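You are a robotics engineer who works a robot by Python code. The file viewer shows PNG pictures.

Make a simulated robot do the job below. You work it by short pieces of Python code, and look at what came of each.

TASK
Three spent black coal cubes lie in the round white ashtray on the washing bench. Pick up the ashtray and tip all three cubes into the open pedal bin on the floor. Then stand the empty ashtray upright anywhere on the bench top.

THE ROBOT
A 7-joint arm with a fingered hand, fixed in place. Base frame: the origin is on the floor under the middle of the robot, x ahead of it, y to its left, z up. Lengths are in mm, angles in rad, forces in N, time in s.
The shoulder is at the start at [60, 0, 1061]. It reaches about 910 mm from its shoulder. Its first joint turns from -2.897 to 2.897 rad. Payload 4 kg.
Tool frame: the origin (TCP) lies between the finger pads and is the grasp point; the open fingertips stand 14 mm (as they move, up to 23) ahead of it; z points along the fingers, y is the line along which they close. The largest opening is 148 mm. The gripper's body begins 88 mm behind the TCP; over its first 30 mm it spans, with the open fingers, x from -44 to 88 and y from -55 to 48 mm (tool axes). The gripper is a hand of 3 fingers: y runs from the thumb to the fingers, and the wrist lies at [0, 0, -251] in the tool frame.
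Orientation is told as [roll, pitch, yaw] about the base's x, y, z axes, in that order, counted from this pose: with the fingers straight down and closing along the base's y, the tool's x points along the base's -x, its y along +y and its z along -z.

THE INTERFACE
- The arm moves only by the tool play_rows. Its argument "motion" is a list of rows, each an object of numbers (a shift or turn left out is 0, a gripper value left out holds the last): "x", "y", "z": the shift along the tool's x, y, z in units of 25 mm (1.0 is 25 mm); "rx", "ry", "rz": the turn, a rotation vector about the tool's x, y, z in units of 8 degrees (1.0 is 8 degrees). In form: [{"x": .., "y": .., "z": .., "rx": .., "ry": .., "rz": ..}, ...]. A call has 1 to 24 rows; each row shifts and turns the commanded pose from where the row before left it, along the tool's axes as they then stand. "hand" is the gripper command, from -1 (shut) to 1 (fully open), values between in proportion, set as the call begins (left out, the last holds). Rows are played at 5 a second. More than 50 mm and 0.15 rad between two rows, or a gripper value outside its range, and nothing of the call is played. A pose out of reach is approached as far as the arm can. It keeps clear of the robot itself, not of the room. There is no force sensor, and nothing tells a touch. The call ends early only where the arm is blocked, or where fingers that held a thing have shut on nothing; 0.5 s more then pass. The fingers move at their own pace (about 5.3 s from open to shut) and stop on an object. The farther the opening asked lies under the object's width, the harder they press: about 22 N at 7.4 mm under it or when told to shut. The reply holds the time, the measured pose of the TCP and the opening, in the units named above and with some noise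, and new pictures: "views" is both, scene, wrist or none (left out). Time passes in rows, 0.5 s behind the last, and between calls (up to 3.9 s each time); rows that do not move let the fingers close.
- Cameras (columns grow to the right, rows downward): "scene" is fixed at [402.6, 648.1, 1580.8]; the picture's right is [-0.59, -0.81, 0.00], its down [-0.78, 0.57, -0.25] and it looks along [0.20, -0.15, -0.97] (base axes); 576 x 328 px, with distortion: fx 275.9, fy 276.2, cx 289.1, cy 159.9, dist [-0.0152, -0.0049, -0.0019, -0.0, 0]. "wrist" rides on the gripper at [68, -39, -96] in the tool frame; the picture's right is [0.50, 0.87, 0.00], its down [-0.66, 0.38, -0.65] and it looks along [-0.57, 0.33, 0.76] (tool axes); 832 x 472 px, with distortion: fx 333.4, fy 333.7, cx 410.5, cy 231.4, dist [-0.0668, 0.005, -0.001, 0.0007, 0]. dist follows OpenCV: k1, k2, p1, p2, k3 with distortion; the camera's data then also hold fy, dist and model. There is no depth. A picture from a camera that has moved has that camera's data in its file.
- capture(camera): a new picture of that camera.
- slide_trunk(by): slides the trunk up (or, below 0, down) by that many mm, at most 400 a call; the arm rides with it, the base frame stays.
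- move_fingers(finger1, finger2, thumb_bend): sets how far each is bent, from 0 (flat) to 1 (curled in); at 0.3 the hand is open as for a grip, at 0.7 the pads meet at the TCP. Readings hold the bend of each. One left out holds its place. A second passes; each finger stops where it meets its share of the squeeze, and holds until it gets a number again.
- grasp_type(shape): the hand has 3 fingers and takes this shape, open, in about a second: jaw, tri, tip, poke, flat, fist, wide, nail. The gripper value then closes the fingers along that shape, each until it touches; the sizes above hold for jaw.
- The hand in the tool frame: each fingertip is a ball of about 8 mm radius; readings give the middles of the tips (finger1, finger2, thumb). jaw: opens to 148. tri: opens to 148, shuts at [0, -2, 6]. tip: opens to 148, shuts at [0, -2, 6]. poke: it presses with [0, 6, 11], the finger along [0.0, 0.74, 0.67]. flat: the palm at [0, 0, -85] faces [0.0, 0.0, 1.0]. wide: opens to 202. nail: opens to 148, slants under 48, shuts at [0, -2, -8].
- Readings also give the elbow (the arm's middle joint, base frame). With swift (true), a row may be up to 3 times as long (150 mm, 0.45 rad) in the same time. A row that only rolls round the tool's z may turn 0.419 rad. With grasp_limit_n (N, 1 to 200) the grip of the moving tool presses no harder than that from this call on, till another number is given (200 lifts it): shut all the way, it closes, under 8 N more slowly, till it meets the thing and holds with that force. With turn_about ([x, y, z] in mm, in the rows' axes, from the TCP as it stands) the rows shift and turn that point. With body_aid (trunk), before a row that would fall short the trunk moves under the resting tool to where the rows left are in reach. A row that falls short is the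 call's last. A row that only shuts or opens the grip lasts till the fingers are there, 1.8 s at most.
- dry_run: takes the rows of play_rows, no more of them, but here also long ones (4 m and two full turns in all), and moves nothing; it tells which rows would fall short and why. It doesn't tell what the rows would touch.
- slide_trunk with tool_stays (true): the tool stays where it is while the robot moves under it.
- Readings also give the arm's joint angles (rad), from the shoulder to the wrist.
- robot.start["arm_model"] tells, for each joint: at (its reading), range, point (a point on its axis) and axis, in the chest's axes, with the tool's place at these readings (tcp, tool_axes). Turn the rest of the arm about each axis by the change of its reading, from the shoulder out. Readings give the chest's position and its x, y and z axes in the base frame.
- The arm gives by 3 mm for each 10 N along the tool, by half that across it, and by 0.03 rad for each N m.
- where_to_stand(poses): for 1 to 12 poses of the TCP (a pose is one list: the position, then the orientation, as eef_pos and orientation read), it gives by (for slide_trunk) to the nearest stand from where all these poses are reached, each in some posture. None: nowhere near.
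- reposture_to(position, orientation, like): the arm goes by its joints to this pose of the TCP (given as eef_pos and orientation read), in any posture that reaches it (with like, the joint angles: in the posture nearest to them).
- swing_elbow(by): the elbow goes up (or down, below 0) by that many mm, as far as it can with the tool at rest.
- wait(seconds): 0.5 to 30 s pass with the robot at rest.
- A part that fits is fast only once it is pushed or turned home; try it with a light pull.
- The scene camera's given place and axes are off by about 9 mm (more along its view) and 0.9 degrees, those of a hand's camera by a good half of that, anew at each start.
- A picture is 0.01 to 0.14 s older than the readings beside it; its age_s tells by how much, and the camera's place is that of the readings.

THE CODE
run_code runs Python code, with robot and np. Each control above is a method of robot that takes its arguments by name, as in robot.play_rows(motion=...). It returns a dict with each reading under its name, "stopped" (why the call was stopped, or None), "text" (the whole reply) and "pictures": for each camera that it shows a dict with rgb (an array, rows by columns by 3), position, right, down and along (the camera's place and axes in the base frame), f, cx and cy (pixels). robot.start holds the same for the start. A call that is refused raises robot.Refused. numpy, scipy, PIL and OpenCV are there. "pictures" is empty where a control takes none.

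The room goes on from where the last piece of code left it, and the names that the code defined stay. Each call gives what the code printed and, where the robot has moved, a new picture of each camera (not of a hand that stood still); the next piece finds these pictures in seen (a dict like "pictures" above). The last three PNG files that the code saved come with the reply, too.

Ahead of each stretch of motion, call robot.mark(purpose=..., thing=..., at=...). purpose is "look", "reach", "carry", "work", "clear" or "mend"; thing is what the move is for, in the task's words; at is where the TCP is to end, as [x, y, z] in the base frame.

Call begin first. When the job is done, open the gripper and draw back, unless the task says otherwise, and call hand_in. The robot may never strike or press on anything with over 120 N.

Request:
begin()

```text
The code runs in /workdir/runs/start0.
time_s: 0.0
eef_pos: [403.7, 236.7, 1117.6]
orientation: [-0.001, -0.001, 0.0]
gripper_width: 147.9
shape: jaw
bend: [0.3, 0.3, 0.3]
fingertips: [[71.0, 40.4, 5.9], [-71.2, 40.8, 6.3], [0.2, -82.6, 5.8]]
joint angles: [-0.581, 0.168, 0.021, 1.573, -0.003, 1.401, -0.969]
elbow: [137.1, 51.7, 1385.9]
trunk travel left (down, up): [-496.0, 94.0]
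chest position: [-0.4, 0.5, 1060.8]
chest axes: [[1.0, 0.0, 0.0], [0.0, 1.0, -0.0001], [0.0, 0.0001, 1.0]]
at 0 s; pictures: scene, wrist
```

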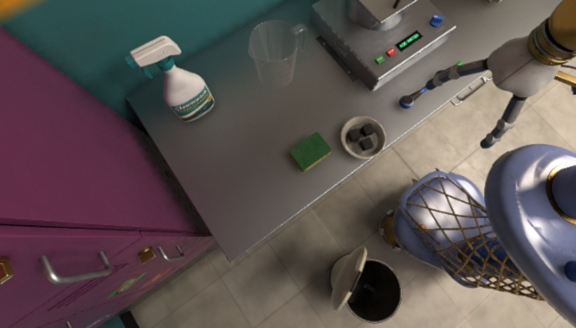

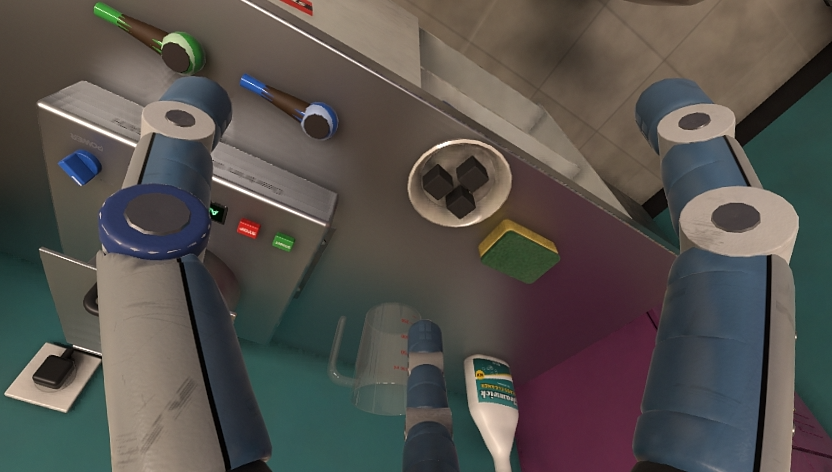

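```python
import numpy as np, cv2
from PIL import Image
s=robot.start
for k,v in s.items():
    if k!='pictures' and k!='text': print(k,v)
for c,p in s['pictures'].items():
    print(c,{k:v for k,v in p.items() if k!='rgb'})
sc=s['pictures']['scene']; wr=s['pictures']['wrist']
Image.fromarray(sc['rgb']).resize((1728,984),Image.LANCZOS).save('scene.png')
Image.fromarray(wr['rgb']).resize((1664,944),Image.LANCZOS).save('wrist.png')
```

```text
stopped None
time_s 0.0
eef_pos [403.7, 236.7, 1117.6]
orientation [-0.001, -0.001, 0.0]
gripper_width 147.9
shape jaw
bend [0.3, 0.3, 0.3]
fingertips [[71.0, 40.4, 5.9], [-71.2, 40.8, 6.3], [0.2, -82.6, 5.8]]
joint angles [-0.581, 0.168, 0.021, 1.573, -0.003, 1.401, -0.969]
elbow [137.1, 51.7, 1385.9]
trunk travel left (down, up) [-496.0, 94.0]
chest position [-0.4, 0.5, 1060.8]
chest axes [[1.0, 0.0, 0.0], [0.0, 1.0, -0.0001], [0.0, 0.0001, 1.0]]
arm_model {'at': [-0.58172, 0.16755, 0.02042, 1.57167, -0.00349, 1.40237, -0.96831], 'range': [[-2.86234, 2.86234], [-1.46608, 2.05949], [-2.56563, 2.56563], [0.03491, 2.56563], [-2.86234, 2.86234], [-2.00713, 2.00713], [-3.00197, 3.00197]], 'point': [[60.0, -0.1, -161.7], [60.0, -0.1, 0.2], [74.0, 9.1, 99.8], [136.5, 51.1, 326.0], [225.7, 112.2, 344.7], [404.3, 235.1, 307.8], [404.3, 235.1, 237.8]], 'axis': [[0.0, 0.0001, -1.0], [-0.5494, 0.8356, 0.0001], [0.1393, 0.0915, 0.986], [-0.5662, 0.8243, 0.0035], [0.8123, 0.5586, -0.1675], [-0.5666, 0.824, 0.0], [0.0001, 0.0001, -1.0]], 'slides': [False, False, False, False, False, False, False], 'tcp': [404.4, 235.1, 57.1], 'tool_axes': [[-1.0, 0.0, -0.0001], [0.0, 1.0, 0.0001], [0.0001, 0.0001, -1.0]]}
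scene {'position': array([ 402.6,  648.1, 1580.8]), 'right': array([-0.5888, -0.8083,  0.    ]), 'down': array([-0.7828,  0.5703, -0.2491]), 'along': array([ 0.2014, -0.1467, -0.9685]), 'f': 275.9, 'cx': 289.1, 'cy': 159.9, 'fy': 276.2, 'dist': array([-0.0152, -0.0049, -0.0019, -0.    ,  0.    ]), 'model': 'radial', 'age_s': 0.036}
wrist {'position': array([ 335.6,  196.7, 1213.6]), 'right': array([-4.997e-01,  8.662e-01,  3.000e-04]), 'down': array([0.6558, 0.3781, 0.6534]), 'along': array([ 0.5659,  0.3267, -0.757 ]), 'f': 333.4, 'cx': 410.5, 'cy': 231.4, 'fy': 333.7, 'dist': array([-0.0668,  0.005 , -0.001 ,  0.0007,  0.    ]), 'model': 'radial', 'age_s': 0.044}
at 0 s; pictures: scene.png, wrist.png
```

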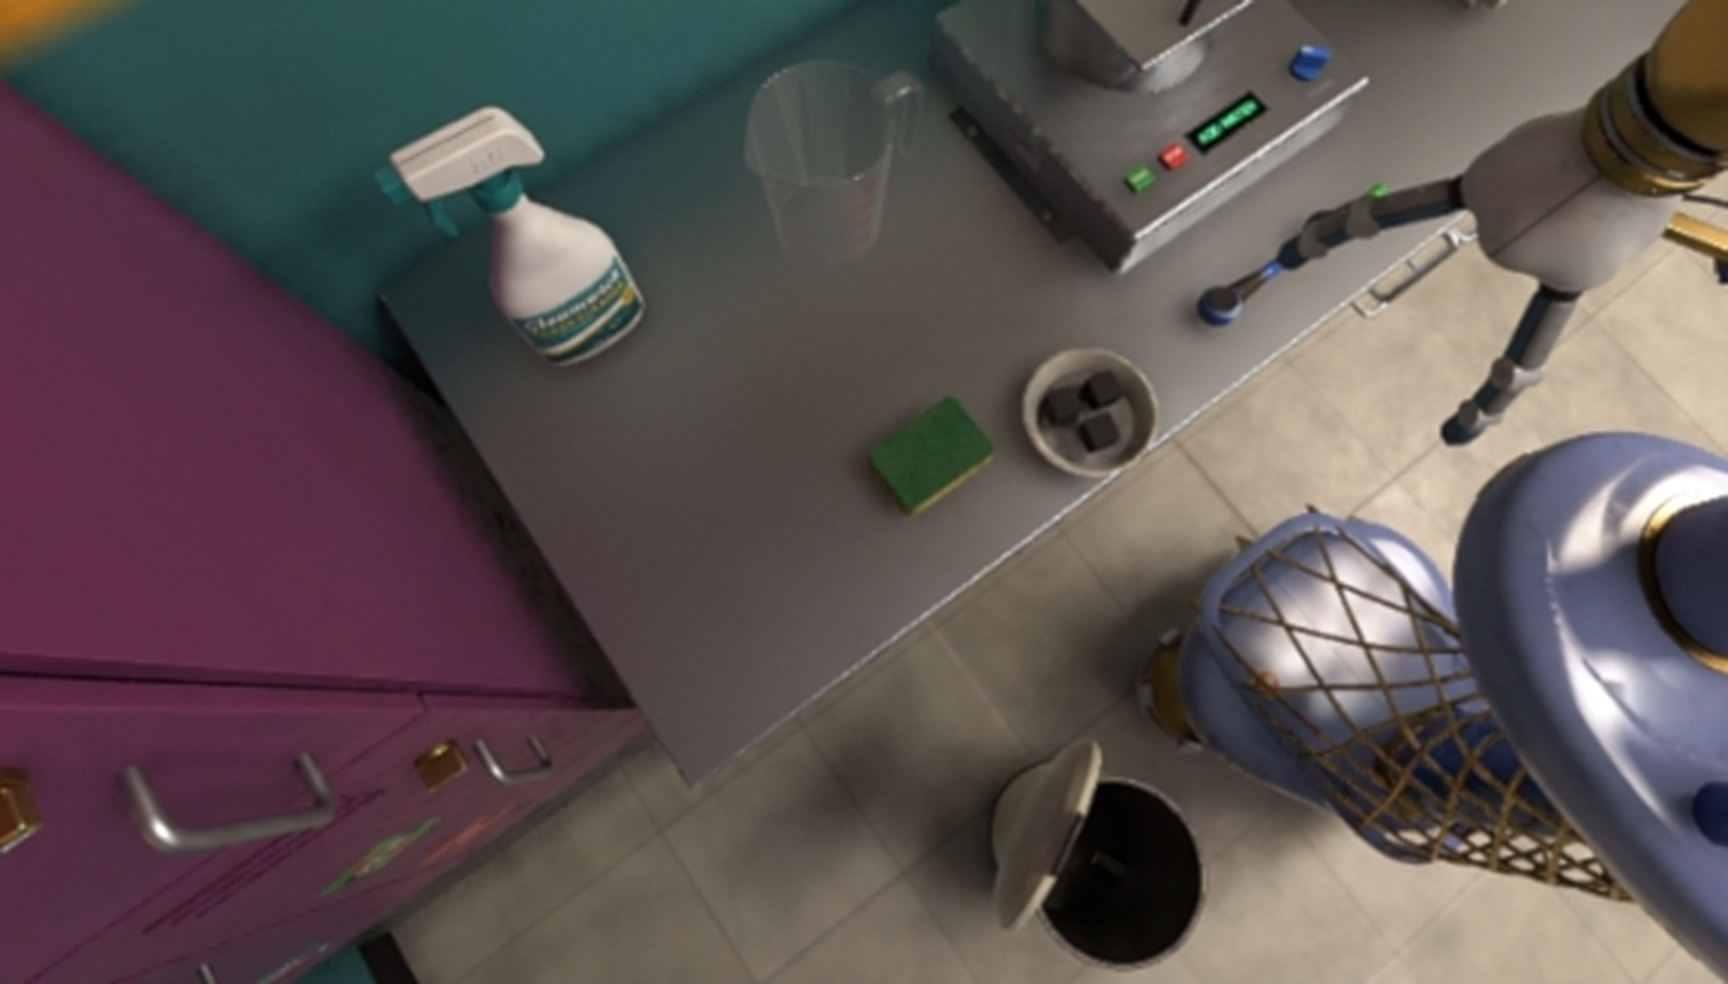

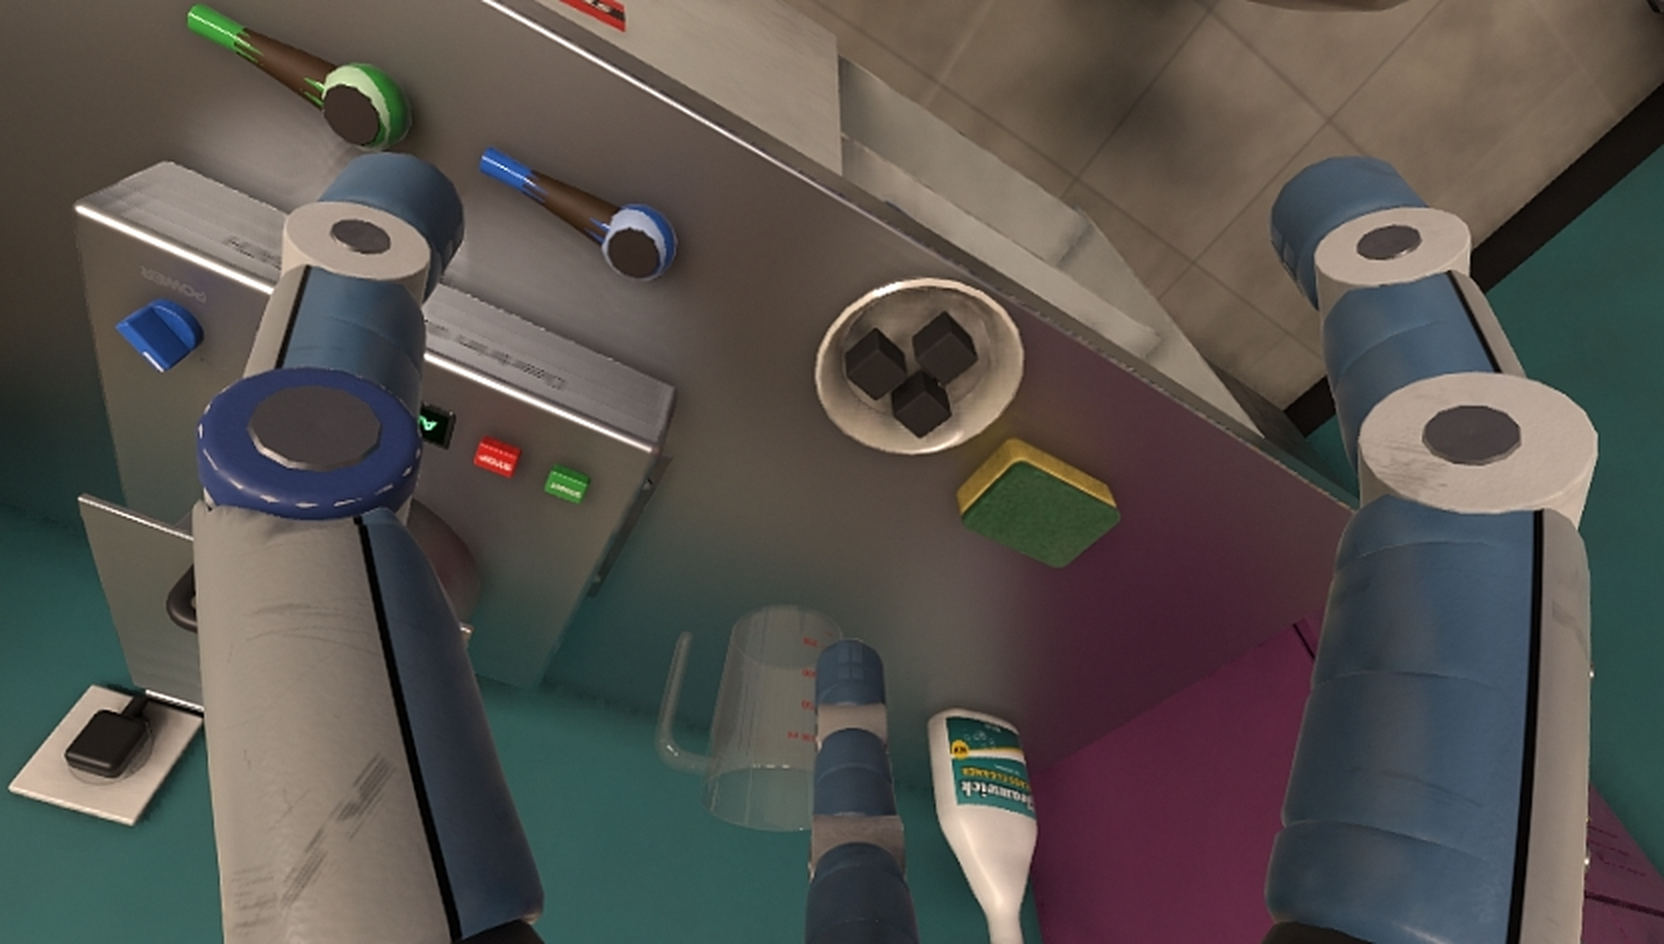

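```python
def K(p): return np.array([[p['f'],0,p['cx']],[0,p['fy'],p['cy']],[0,0,1.]])
def Rcam(p): return np.stack([p['right'],p['down'],p['along']],1)
def ray(p,uv):
    n=cv2.undistortPoints(np.array(uv,float).reshape(-1,1,2),K(p),np.array(p['dist'])).reshape(-1,2)
    d=np.c_[n,np.ones(len(n))]@Rcam(p).T
    return (d/np.linalg.norm(d,axis=1,keepdims=True)).squeeze()
def proj(p,P):
    Q=(np.atleast_2d(np.array(P,float))-p['position'])@Rcam(p)
    return cv2.projectPoints(Q,np.zeros(3),np.zeros(3),K(p),np.array(p['dist']))[0].reshape(-1,2).squeeze()
def onz(p,uv,z):
    d=np.atleast_2d(ray(p,uv)); t=(z-p['position'][2])/d[:,2]
    return (p['position']+d*t[:,None]).squeeze()
def tri(*obs):
    A=np.zeros((3,3));b=np.zeros(3)
    for p,uv in obs:
        d=ray(p,uv);M=np.eye(3)-np.outer(d,d);A+=M;b+=M@p['position']
    X=np.linalg.solve(A,b)
    return X,[np.linalg.norm(np.cross(X-p['position'],ray(p,uv))) for p,uv in obs]
def crop(p,box,k,name,gain=1.0):
    im=Image.fromarray(np.clip(p['rgb'].astype(float)*gain,0,255).astype(np.uint8)).crop(box); im=im.resize((im.width*k,im.height*k),Image.BICUBIC); im.save(name); return im
np.set_printoptions(precision=1,suppress=True)
def S(u,v): return ((u+.5)/3-.5,(v+.5)/3-.5)
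def W(u,v): return ((u+.5)/2-.5,(v+.5)/2-.5)
for n,a,b in [('green',S(1139,178),W(567,486)),('red',S(1174,154),W(497,460)),('knob',S(1311,60),W(155,337)),('ash',S(1090,412),W(920,366)),('sponge',S(930,454),W(1038,513)),('blue',S(1222,303),W(633,252)),('mc',S(1136,238),W(657,451)),('mc2',S(1366,80),W(77,207))]:
    print(n,*tri((sc,a),(wr,b)))
def avg(cam,n=8):
    ps=[robot.capture(camera=cam)['pictures'][cam] for i in range(n)]
    p=dict(ps[0]); p['rgb']=np.mean([q['rgb'].astype(float) for q in ps],0).astype(np.uint8)
    for k in ['position','right','down','along']: p[k]=np.mean([q[k] for q in ps],0)
    return p
sc0=avg('scene'); wr0=avg('wrist')
crop(sc0,(280,100,400,180),10,'a.png',1.3);crop(wr0,(390,120,570,300),6,'b.png',1.3);crop(sc0,(310,228,430,328),10,'c.png',1.8)
```

```text
green [616.1 199.5 948.3] [np.float64(1.407470340141112), np.float64(1.407470340141209)]
red [614.8 161.2 950.9] [np.float64(0.6565342652965466), np.float64(0.6565342652966596)]
knob [612.6   1.6 959.4] [np.float64(0.803070137983688), np.float64(0.8030701379835983)]
ash [483.4 348.4 891.1] [np.float64(2.043034044363466), np.float64(2.043034044363384)]
sponge [536.4 485.6 893.7] [np.float64(3.2178183635411224), np.float64(3.217818363541283)]
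blue [493.9 185.2 898. ] [np.float64(4.72110114064794), np.float64(4.721101140647789)]
mc [575.5 234.7 939.6] [np.float64(1.2927839298312425), np.float64(1.2927839298313177)]
mc2 [572.1 -40.5 943.7] [np.float64(0.3772140898165666), np.float64(0.3772140898164778)]
at 0 s; pictures: a.png, b.png, c.png
```

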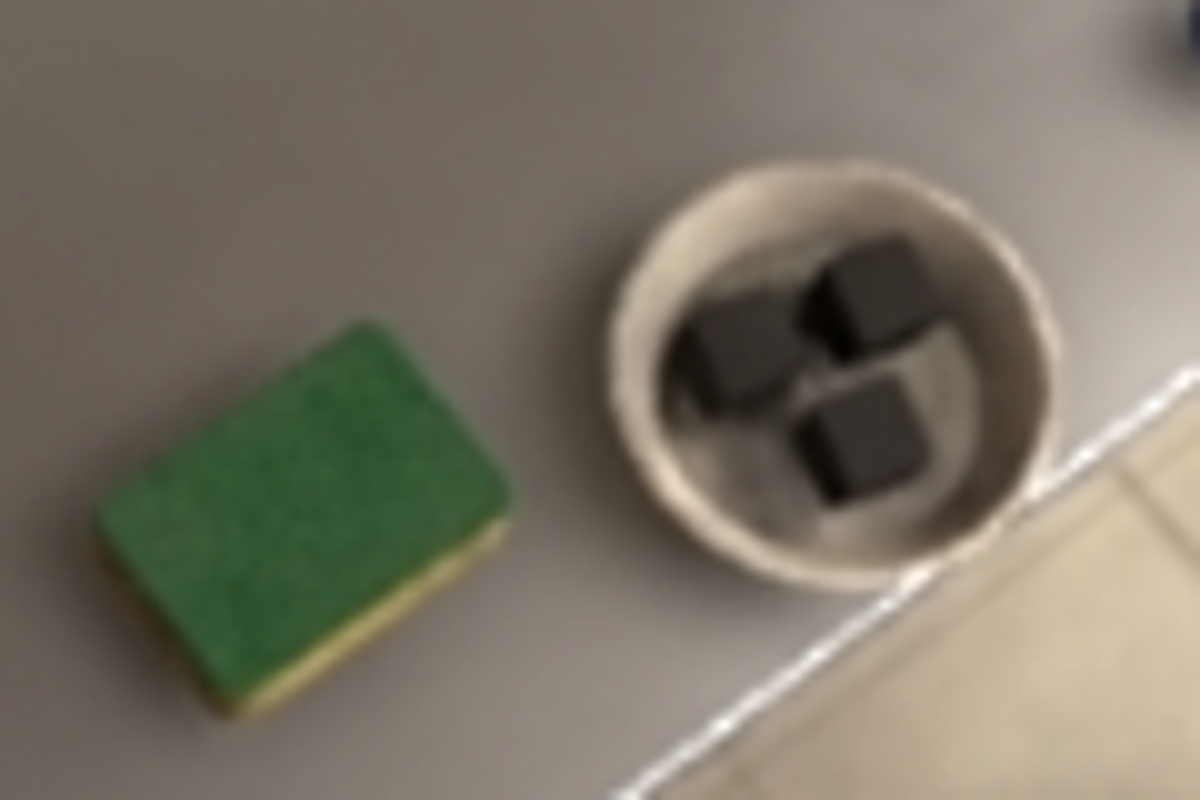

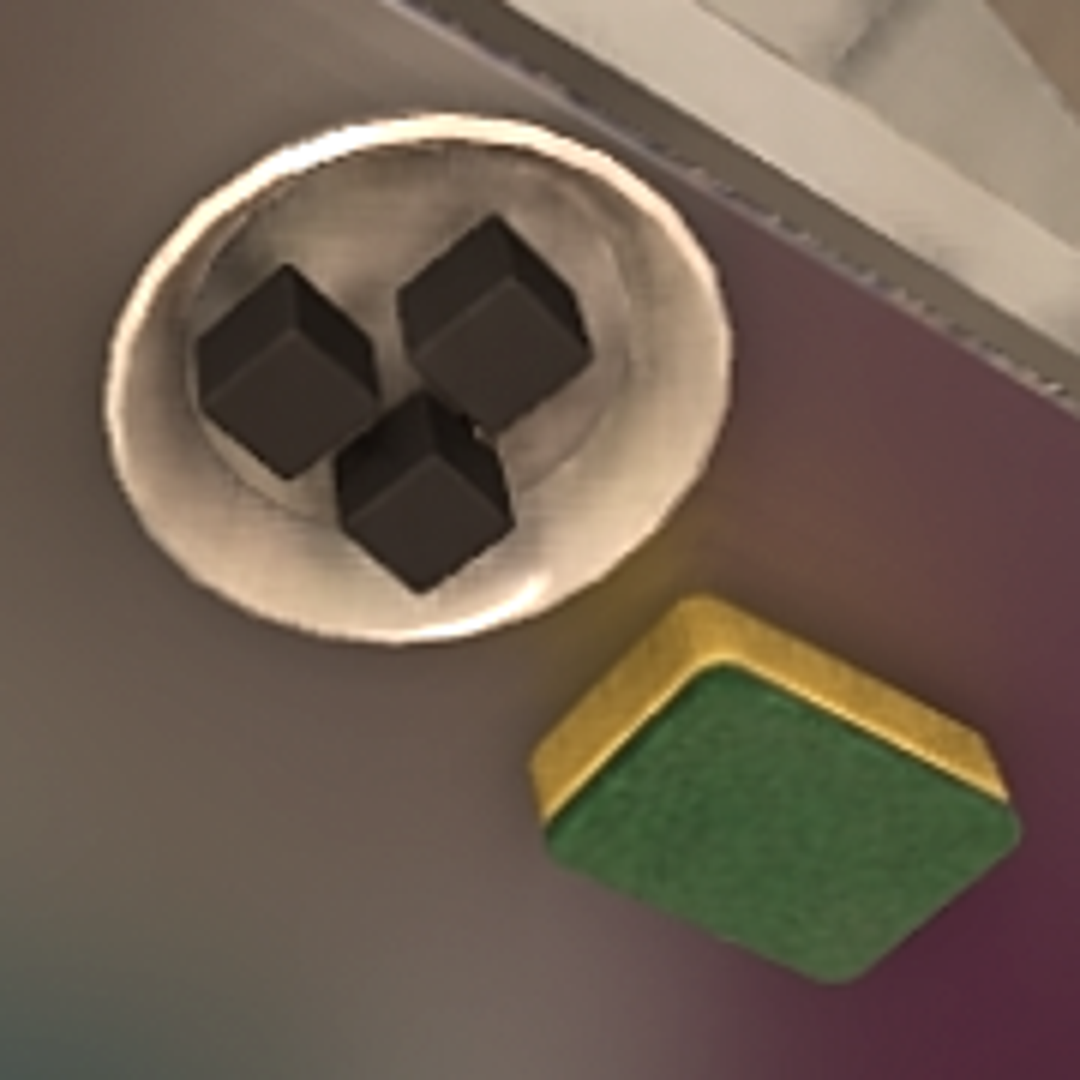

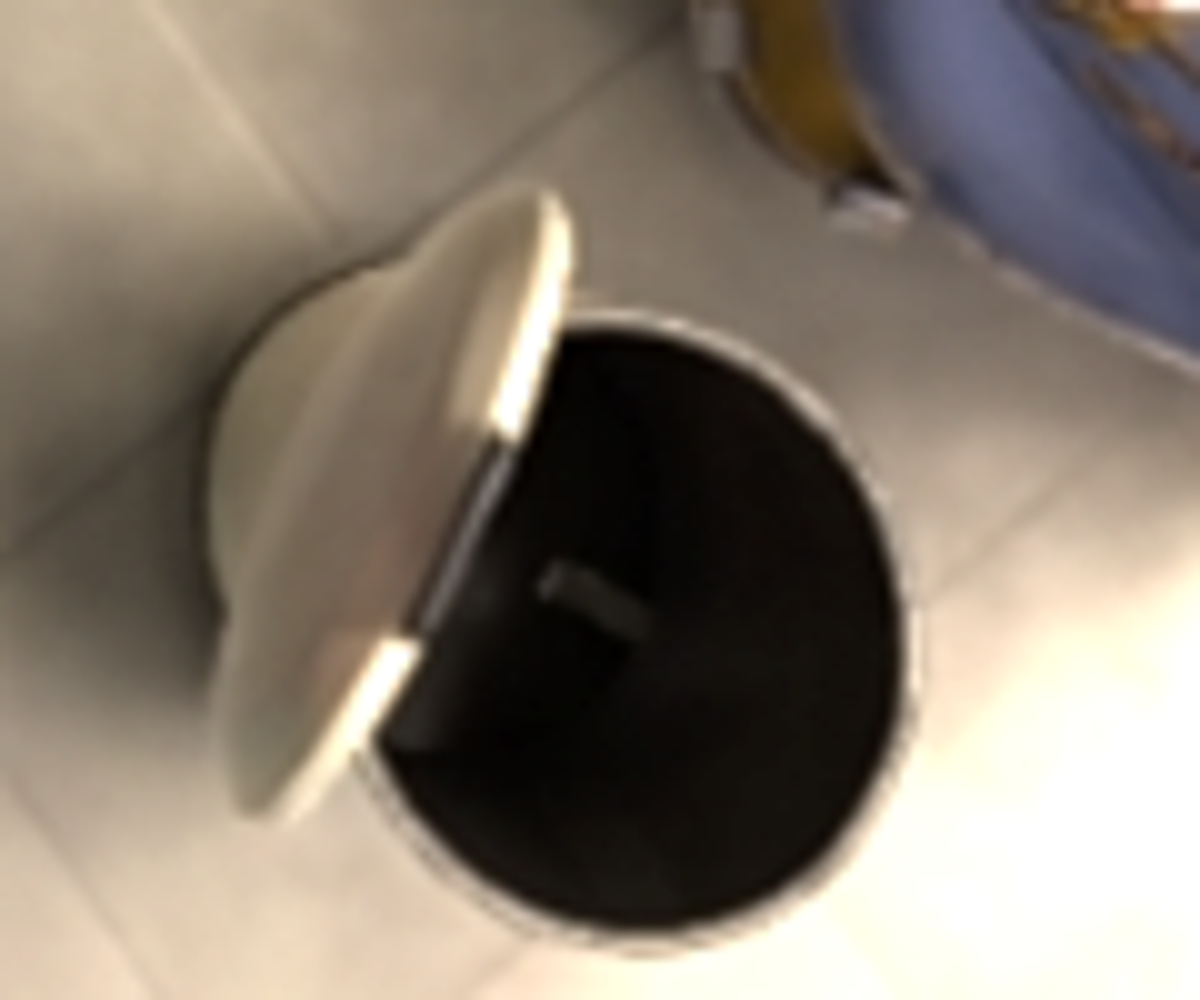

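```python
from scipy.optimize import least_squares
def C(box,k): return lambda pts:(np.array(pts,float)+.5)/k-.5+np.array(box[:2])
A=C((280,100),10);B=C((390,120),6);Cc=C((310,228),10)
rimS=A([(608,360),(625,285),(680,210),(760,166),(840,158),(920,178),(1000,235),(1050,320),(1061,390),(1045,470),(850,591),(760,578),(680,525),(625,445)])
rimW=B([(102,400),(120,315),(180,225),(270,153),(360,120),(450,112),(560,133),(660,192),(718,270),(733,345),(715,440),(660,525),(580,592),(490,632),(400,645),(290,630),(190,578),(125,495)])
def fitc(obs,x0):
    def f(x):
        return np.concatenate([np.linalg.norm(onz(p,uv,x[2])[:,:2]-x[:2],axis=1)-x[3] for p,uv in obs])
    r=least_squares(f,x0);return r.x,np.std(r.fun)
print(fitc([(sc0,rimS),(wr0,rimW)],[483,348,890,55]))
def fitz(p,uv,z):
    P=onz(p,uv,z)[:,:2]; r=least_squares(lambda x:np.linalg.norm(P-x[:2],axis=1)-x[2],[*P.mean(0),50]);return r.x,np.std(r.fun)
for z in [870,880,890,900,910]: print(z,fitz(sc0,rimS,z),fitz(wr0,rimW,z))
# cubes top
for a,b in [((880,292),(290,405)),((748,345),(427,522)),((875,435),(500,355))]:
    print('cube',tri((sc0,A(a)),(wr0,B(b))))
for z in (880,890):
  q=onz(wr0,B([(297,333),(380,402),(287,480),(200,405)]),z);print(q,np.linalg.norm(q-np.roll(q,1,0),axis=1))
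# sponge
for a,b in [((365,312),(535,838)),((520,497),(722,655)),((228,708),(1030,815)),((85,515),(840,995))]:
    print('sp',tri((sc0,A(a)),(wr0,B(b))))
# bench edge
for z in (840,850,860,870):
    print(z,onz(sc0,[S(695,786),S(1000,555),S(1300,338)],z).tolist(),onz(wr0,[W(490,0),W(740,147),B((700,185)),B((1070,412))],z).round(0).tolist())
botW=B([(187,360),(205,285),(260,205),(235,478),(300,512),(540,478),(605,410),(633,330),(615,240)])
for z in (855,860,865,870): print('bot',z,fitz(wr0,botW,z))
binrim=Cc([(580,312),(680,320),(780,372),(860,465),(910,570),(922,670),(895,790),(820,890),(720,945),(630,955),(520,925),(430,855),(360,755)])
binbase=Cc([(380,262),(320,285),(265,335),(222,400),(203,480),(208,560),(222,610)])
print('base',fitz(sc0,binbase,0))
for z in (250,300,350,400,450): print('bin',z,fitz(sc0,binrim,z))
```

```text
(array([485.6, 349.2, 895.8,  59.1]), np.float64(2.4392818571486092))
870 (array([484.6, 339.3,  62. ]), np.float64(0.47699341338483786)) (array([500.7, 360.4,  63.8]), np.float64(0.3033165319815874))
880 (array([483.4, 343.7,  61.2]), np.float64(0.4702827575971945)) (array([495.9, 355.7,  62. ]), np.float64(0.2944889262778212))
890 (array([482.3, 348. ,  60.3]), np.float64(0.4635721018095667)) (array([491.1, 350.9,  60.1]), np.float64(0.28566132057405474))
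900 (array([481.1, 352.4,  59.4]), np.float64(0.45686144602194073)) (array([486.3, 346.1,  58.2]), np.float64(0.2768337148702878))
910 (array([480. , 356.7,  58.5]), np.float64(0.4501507902343094)) (array([481.5, 341.4,  56.4]), np.float64(0.2680061091665001))
cube (array([494.3, 326.9, 900.1]), [np.float64(3.7323072088960116), np.float64(3.732307208895965)])
cube (array([503.5, 364.5, 900.3]), [np.float64(3.761668853357179), np.float64(3.7616688533571794)])
cube (array([465.3, 353.8, 900.8]), [np.float64(4.123619495885125), np.float64(4.1236194958850945)])
[[494.1 326.4 880. ]
 [499.1 349.2 880. ]
 [524.1 343.5 880. ]
 [517.5 318.8 880. ]] [24.6 23.4 25.7 25.6]
[[489.3 322.5 890. ]
 [494.2 344.6 890. ]
 [518.5 339.1 890. ]
 [512.  315.1 890. ]] [23.9 22.7 24.9 24.9]
sp (array([568.6, 439.6, 895.8]), [np.float64(1.4272183953749593), np.float64(1.427218395375055)])
sp (array([504.4, 438.7, 897.7]), [np.float64(1.4729040060251026), np.float64(1.4729040060249912)])
sp (array([505.2, 532.7, 896.8]), [np.float64(2.312358493053302), np.float64(2.312358493053366)])
sp (array([567.5, 532.3, 902.7]), [np.float64(3.5878497199741615), np.float64(3.587849719974134)])
840 [[427.22901827321317, 811.8748699141729, 840.0], [430.5085335010654, 480.47898527776516, 840.0], [424.9266448543134, 113.06244433434244, 840.0]] [[441.0, 75.0, 840.0], [445.0, 210.0, 840.0], [442.0, 394.0, 840.0], [442.0, 504.0, 840.0]]
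850 [[426.89655312373674, 809.664086033042, 850.0], [430.1317984376061, 482.74168796030074, 850.0], [424.62525925962774, 120.28487354149229, 850.0]] [[438.0, 78.0, 850.0], [442.0, 209.0, 850.0], [439.0, 389.0, 850.0], [439.0, 495.0, 850.0]]
860 [[426.5640879742603, 807.4533021519112, 860.0], [429.7550633741468, 485.00439064283626, 860.0], [424.3238736649421, 127.50730274864213, 860.0]] [[436.0, 81.0, 860.0], [439.0, 209.0, 860.0], [436.0, 384.0, 860.0], [437.0, 487.0, 860.0]]
870 [[426.23162282478387, 805.2425182707804, 870.0], [429.3783283106875, 487.2670933253719, 870.0], [424.02248807025643, 134.72973195579186, 870.0]] [[433.0, 84.0, 870.0], [436.0, 209.0, 870.0], [433.0, 378.0, 870.0], [434.0, 479.0, 870.0]]
bot 855 (array([497.8, 358.4,  46.4]), np.float64(0.6976225107650984))
bot 860 (array([495.6, 356.2,  45.7]), np.float64(0.6878954818921872))
bot 865 (array([493.3, 353.9,  45.1]), np.float64(0.678168453019272))
bot 870 (array([491. , 351.6,  44.4]), np.float64(0.6684414241463641))
base (array([ -5.9, 513. , 132.1]), np.float64(0.46942243316258014))
bin 250 (array([-25.2, 500.8, 132.9]), np.float64(1.273245378085854))
bin 300 (array([ -9.1, 506.3, 127.9]), np.float64(1.2254077849807488))
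bin 350 (array([  7. , 511.9, 122.9]), np.float64(1.1775701918756134))
bin 400 (array([ 23.1, 517.4, 117.9]), np.float64(1.1297325987704927))
bin 450 (array([ 39.1, 522.9, 112.9]), np.float64(1.0818950056653749))
at 0 s; pictures: none, as the robot has not moved
```

```python
from scipy.spatial.transform import Rotation as Rot, Slerp
R0=np.diag([-1.,1,-1])
def ori2R(o): return Rot.from_euler('xyz',o).as_matrix()@R0
def R2ori(R): return Rot.from_matrix(R@R0.T).as_euler('xyz')
Rt=ori2R(s['orientation']);Pt=np.array(s['eef_pos'])
ct=Rt.T@(wr['position']-Pt);print(ct)
for uv,x in [((180,118),10),((157,213),11),((197,95),0),((185,470),10),((150,260),10)]:
    d=Rt.T@ray(wr,uv);print(uv,ct+d*(x-ct[0])/d[0])
print(proj(wr,[Pt+Rt@np.array(t) for t in s['fingertips']]))
print(proj(sc,[Pt+Rt@np.array(t) for t in s['fingertips']]))
# lid
for z in (540,570,600): print('lid top',onz(sc0,Cc((465,540)),z))
for z in (430,450,470): print('lid sides',onz(sc0,Cc([(540,185),(265,820)]),z))
for z in (0,300,500,700): print('view edge',z,onz(sc0,[(300,327),(400,327),(480,327),(540,327)],z).tolist())
print('wheel',onz(sc0,[S(1140,690),S(1190,745),S(1165,638)],60))
print('body',onz(sc0,[S(1182,690),S(1250,775),S(1320,805)],200))
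crop(sc0,(380,0,576,170),7,'a.png',1.2);crop(sc0,(370,130,576,328),6,'b.png',1.2)
```

```text
[ 68.  -40.1 -96. ]
(180, 118) [ 10.  -76.2 -13.3]
(157, 213) [ 11.  -63.6 -47. ]
(197, 95) [  0.  -85.2  17.7]
(185, 470) [ 10.  -40.6 -85.7]
(150, 260) [ 10.  -59.6 -56.8]
[[634.4 111. ]
 [411.1 331.3]
 [187.2 111.2]]
[[477.7 137.5]
 [423.9  80.4]
 [495.6  73.7]]
lid top [123.3 560.3 540. ]
lid top [131.4 562.8 570. ]
lid top [139.4 565.3 600. ]
lid sides [[178.8 442.6 430. ]
 [ 61.5 675.6 430. ]]
lid sides [[182.7 446.2 450. ]
 [ 67.4 675.1 450. ]]
lid sides [[186.6 449.7 470. ]
 [ 73.3 674.7 470. ]]
view edge 0 [[-21.09870642634786, 887.2660915849871, 0.0], [-328.11069601478306, 470.84059131074775, 0.0], [-580.9543030937066, 135.2012332390109, 0.0], [-778.8290234908632, -121.20024608136771, 2.2737367544323206e-13]]
view edge 300 [[59.30970192885479, 841.8777897912776, 300.0], [-189.4383726314108, 504.48040824317167, 300.0], [-394.2979955733927, 232.53779069618247, 300.0], [-554.6205802676477, 24.795498999863526, 300.0]]
view edge 500 [[112.91530749898993, 811.6189219288044, 500.0], [-96.99015704249592, 526.9069528647876, 500.0], [-269.86045722651687, 297.42882900096345, 500.0], [-405.14828478550413, 122.12599572068427, 500.0]]
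view edge 700 [[166.52091306912504, 781.3600540663314, 700.0], [-4.541941453581046, 549.3334974864035, 700.0], [-145.42291887964103, 362.3198673057445, 700.0], [-255.67598930336038, 219.4564924415052, 700.0000000000001]]
wheel [[120.6 252.7  60. ]
 [ -3.7 242.9  60. ]
 [163.5 156.2  60. ]]
body [[ 106.   233.9  200. ]
 [ -57.7  233.3  200. ]
 [-157.7  174.3  200. ]]
at 0 s; pictures: a.png, b.png
```

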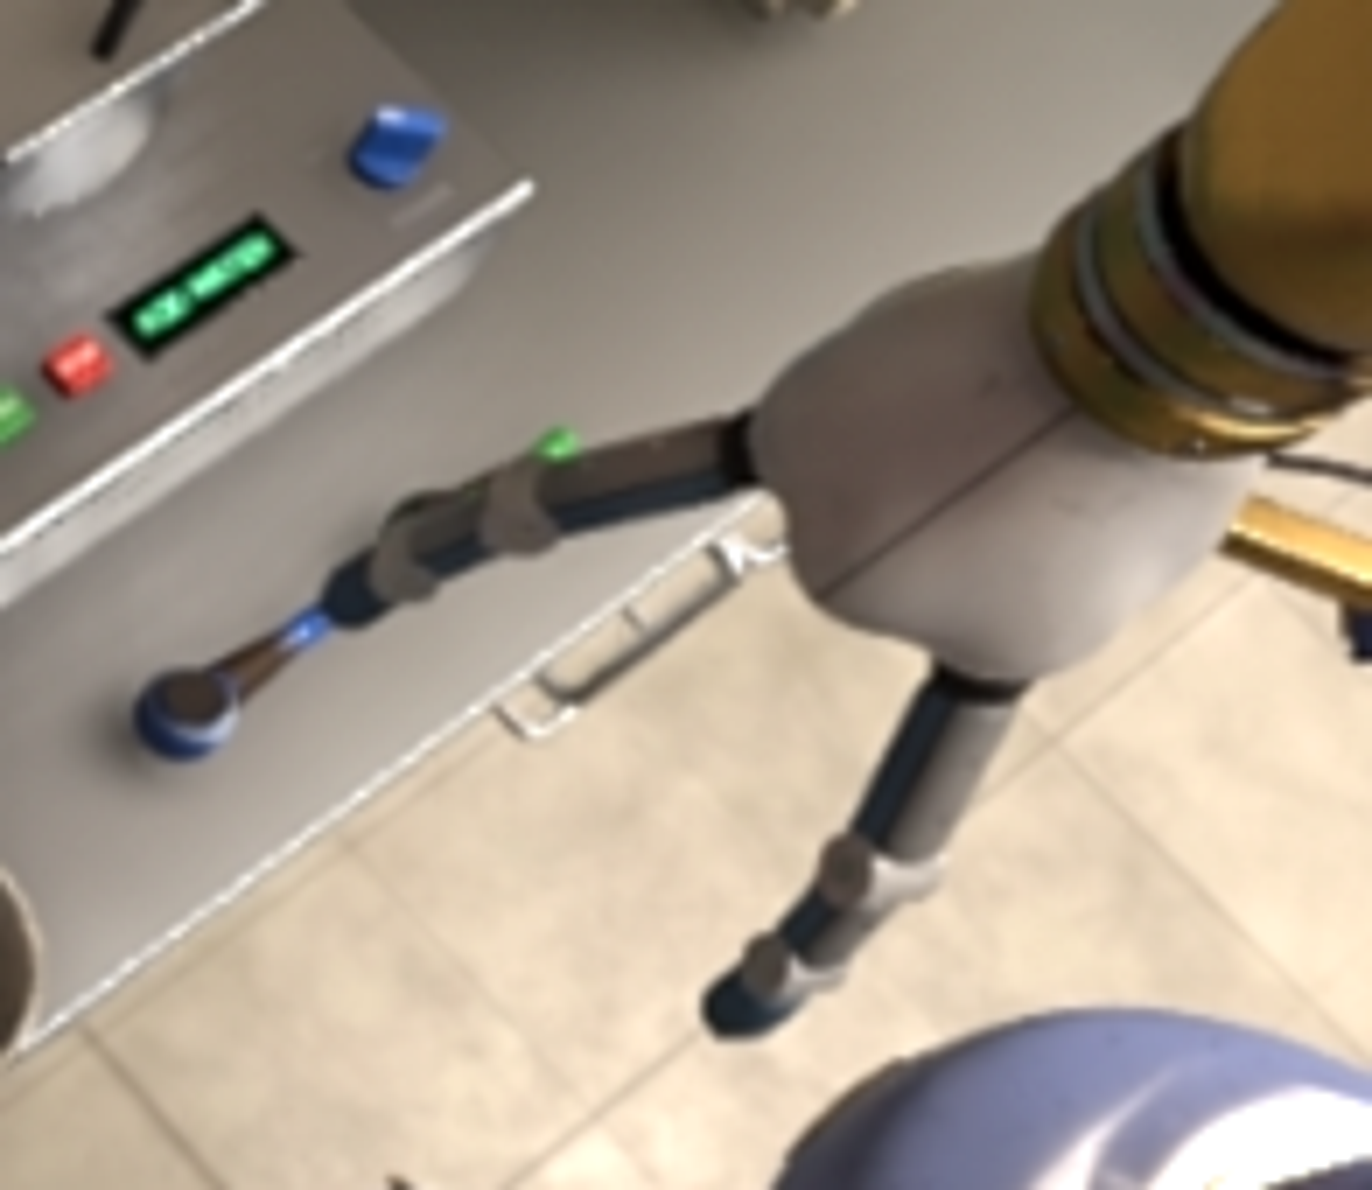

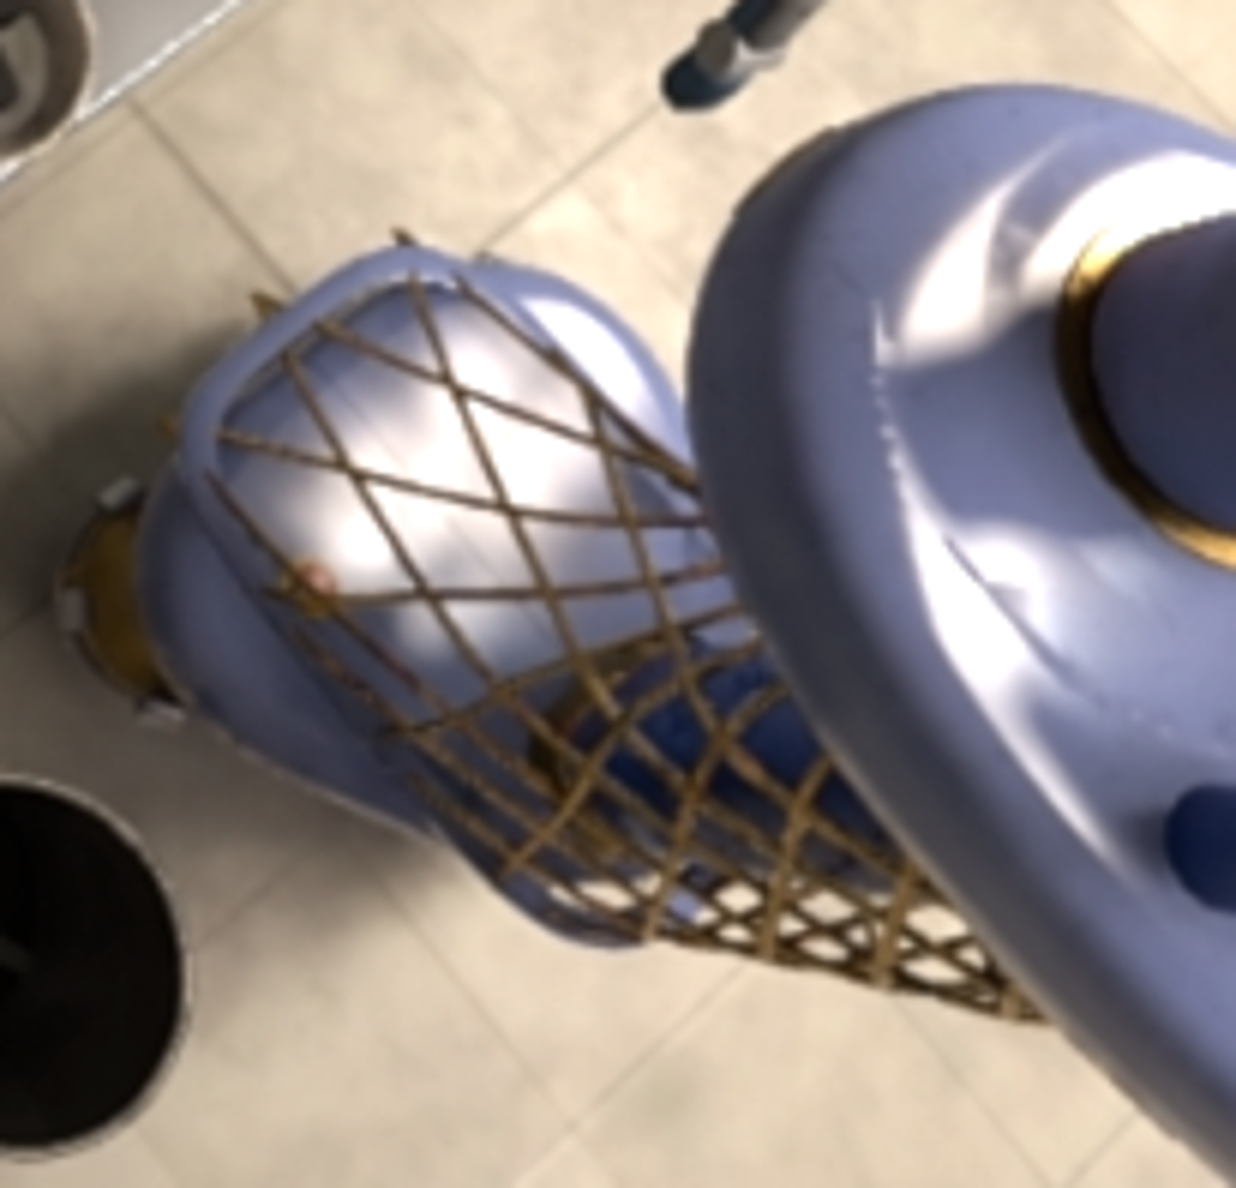

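```python
am=s['arm_model'];AT=np.array(am['at']);RG=np.array(am['range']);PT=np.array(am['point']);AX=np.array(am['axis']);AX/=np.linalg.norm(AX,axis=1,keepdims=True)
def fk(q,h):
    R=np.eye(3);t=np.zeros(3);pts=[]
    for i in range(7):
        pts.append(R@PT[i]+t+[0,0,h])
        Ri=Rot.from_rotvec(AX[i]*(q[i]-AT[i])).as_matrix()
        t=R@(PT[i]-Ri@PT[i])+t;R=R@Ri
    return R@np.array(am['tcp'])+t+[0,0,h],R@np.array(am['tool_axes']).T,np.array(pts)
def ik(P,R,h,q0,w=0.5):
    def f(q):
        p,r,_=fk(q,h);return np.r_[p-P,300*Rot.from_matrix(r@R.T).as_rotvec(),w*(q-q0)]
    r=least_squares(f,np.clip(q0,RG[:,0]+1e-3,RG[:,1]-1e-3),bounds=(RG[:,0],RG[:,1]));return r.x,np.linalg.norm(r.fun[:6])
def Rpour(yaw,tilt): # tool +y side goes down
    return Rot.from_euler('z',yaw,degrees=True).as_matrix()@Rot.from_euler('x',-tilt,degrees=True).as_matrix()@R0
lip=np.array([0,58,-3.])
print(Rpour(120,90).round(2))
np.set_printoptions(precision=2,suppress=True,linewidth=160)
for yaw in (100,120,140,160):
  for h in (600,700,800):
    q=AT.copy()
    for u in np.linspace(0,1,12):
        az=np.radians(39+u*58);P=np.array([60+530*np.cos(az),530*np.sin(az),960-u*(960-(480+1061-h))])
        q,e=ik(P,Rpour(yaw*u,0),1061,q)
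    out=[]
    for t in np.linspace(0,130,14):
        R=Rpour(yaw,t);P=np.array([-6,510,480])-R@lip
        q,e=ik(P,R,h,q);out.append(round(e))
    print(yaw,h,q,out,fk(q,h)[2][[3,5]].round(0).tolist())
crop(wr0,(90,60,250,270),5,'a.png');crop(wr0,(620,60,810,270),5,'b.png');crop(wr0,(380,300,480,472),6,'c.png')
```

```text
[[ 0.5 -0.   0.9]
 [-0.9 -0.   0.5]
 [ 0.  -1.  -0. ]]
100 600 [-2.42  1.52 -0.56  1.1  -1.25  2.01 -0.85] [0, 0, 0, 0, 0, 0, 0, 0, 0, 0, 0, 0, 0, 0] [[-182.0, 237.0, 586.0], [-230.0, 471.0, 365.0]]
100 700 [-2.41  1.9  -0.82  0.68 -0.96  2.01 -0.98] [0, 0, 0, 0, 0, 0, 0, 0, 0, 0, 0, 0, 0, 0] [[-153.0, 227.0, 567.0], [-230.0, 471.0, 365.0]]
100 800 [-2.39  2.06 -0.8   0.55 -0.91  2.01 -0.93] [0, 0, 0, 0, 0, 0, 0, 0, 0, 0, 0, 0, 18, 41] [[-130.0, 215.0, 620.0], [-219.0, 435.0, 397.0]]
120 600 [-2.39  1.33 -0.31  1.51 -1.53  2.01 -0.41] [0, 0, 0, 0, 0, 0, 0, 0, 0, 0, 0, 0, 0, 0] [[-177.0, 237.0, 648.0], [-203.0, 396.0, 365.0]]
120 700 [-2.39  1.63 -0.35  1.23 -1.43  1.99 -0.42] [0, 0, 0, 0, 0, 0, 0, 0, 0, 0, 0, 0, 0, 0] [[-177.0, 236.0, 647.0], [-203.0, 396.0, 365.0]]
120 800 [-2.41  2.03 -0.57  0.71 -1.21  1.96 -0.6 ] [0, 0, 0, 0, 0, 0, 0, 0, 0, 0, 0, 0, 0, 0] [[-140.0, 207.0, 622.0], [-203.0, 396.0, 365.0]]
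140 600 [-2.37  1.25 -0.27  1.82 -1.74  2.01 -0.05] [0, 0, 0, 0, 0, 0, 0, 0, 0, 0, 0, 0, 0, 0] [[-171.0, 236.0, 674.0], [-152.0, 336.0, 365.0]]
140 700 [-2.37  1.54 -0.26  1.56 -1.66  2.01 -0.02] [0, 0, 0, 0, 0, 0, 0, 0, 0, 0, 0, 0, 0, 0] [[-175.0, 242.0, 676.0], [-152.0, 336.0, 365.0]]
140 800 [-2.49  1.9  -0.45  1.18 -1.41  1.86 -0.11] [0, 0, 0, 0, 0, 0, 0, 0, 0, 0, 0, 0, 0, 0] [[-175.0, 198.0, 659.0], [-152.0, 336.0, 365.0]]
160 600 [-2.41  1.26 -0.37  2.05 -1.92  2.01  0.33] [0, 0, 0, 0, 0, 0, 0, 0, 0, 0, 0, 0, 0, 0] [[-176.0, 232.0, 670.0], [-84.0, 297.0, 365.0]]
160 700 [-2.4   1.56 -0.34  1.79 -1.81  2.01  0.35] [0, 0, 0, 0, 0, 0, 0, 0, 0, 0, 0, 0, 0, 0] [[-179.0, 237.0, 671.0], [-84.0, 297.0, 365.0]]
160 800 [-2.37  1.85 -0.33  1.43 -1.78  2.01  0.27] [0, 0, 0, 0, 0, 0, 0, 0, 0, 0, 0, 0, 0, 0] [[-157.0, 227.0, 675.0], [-84.0, 297.0, 365.0]]
at 0 s; pictures: a.png, b.png, c.png
```

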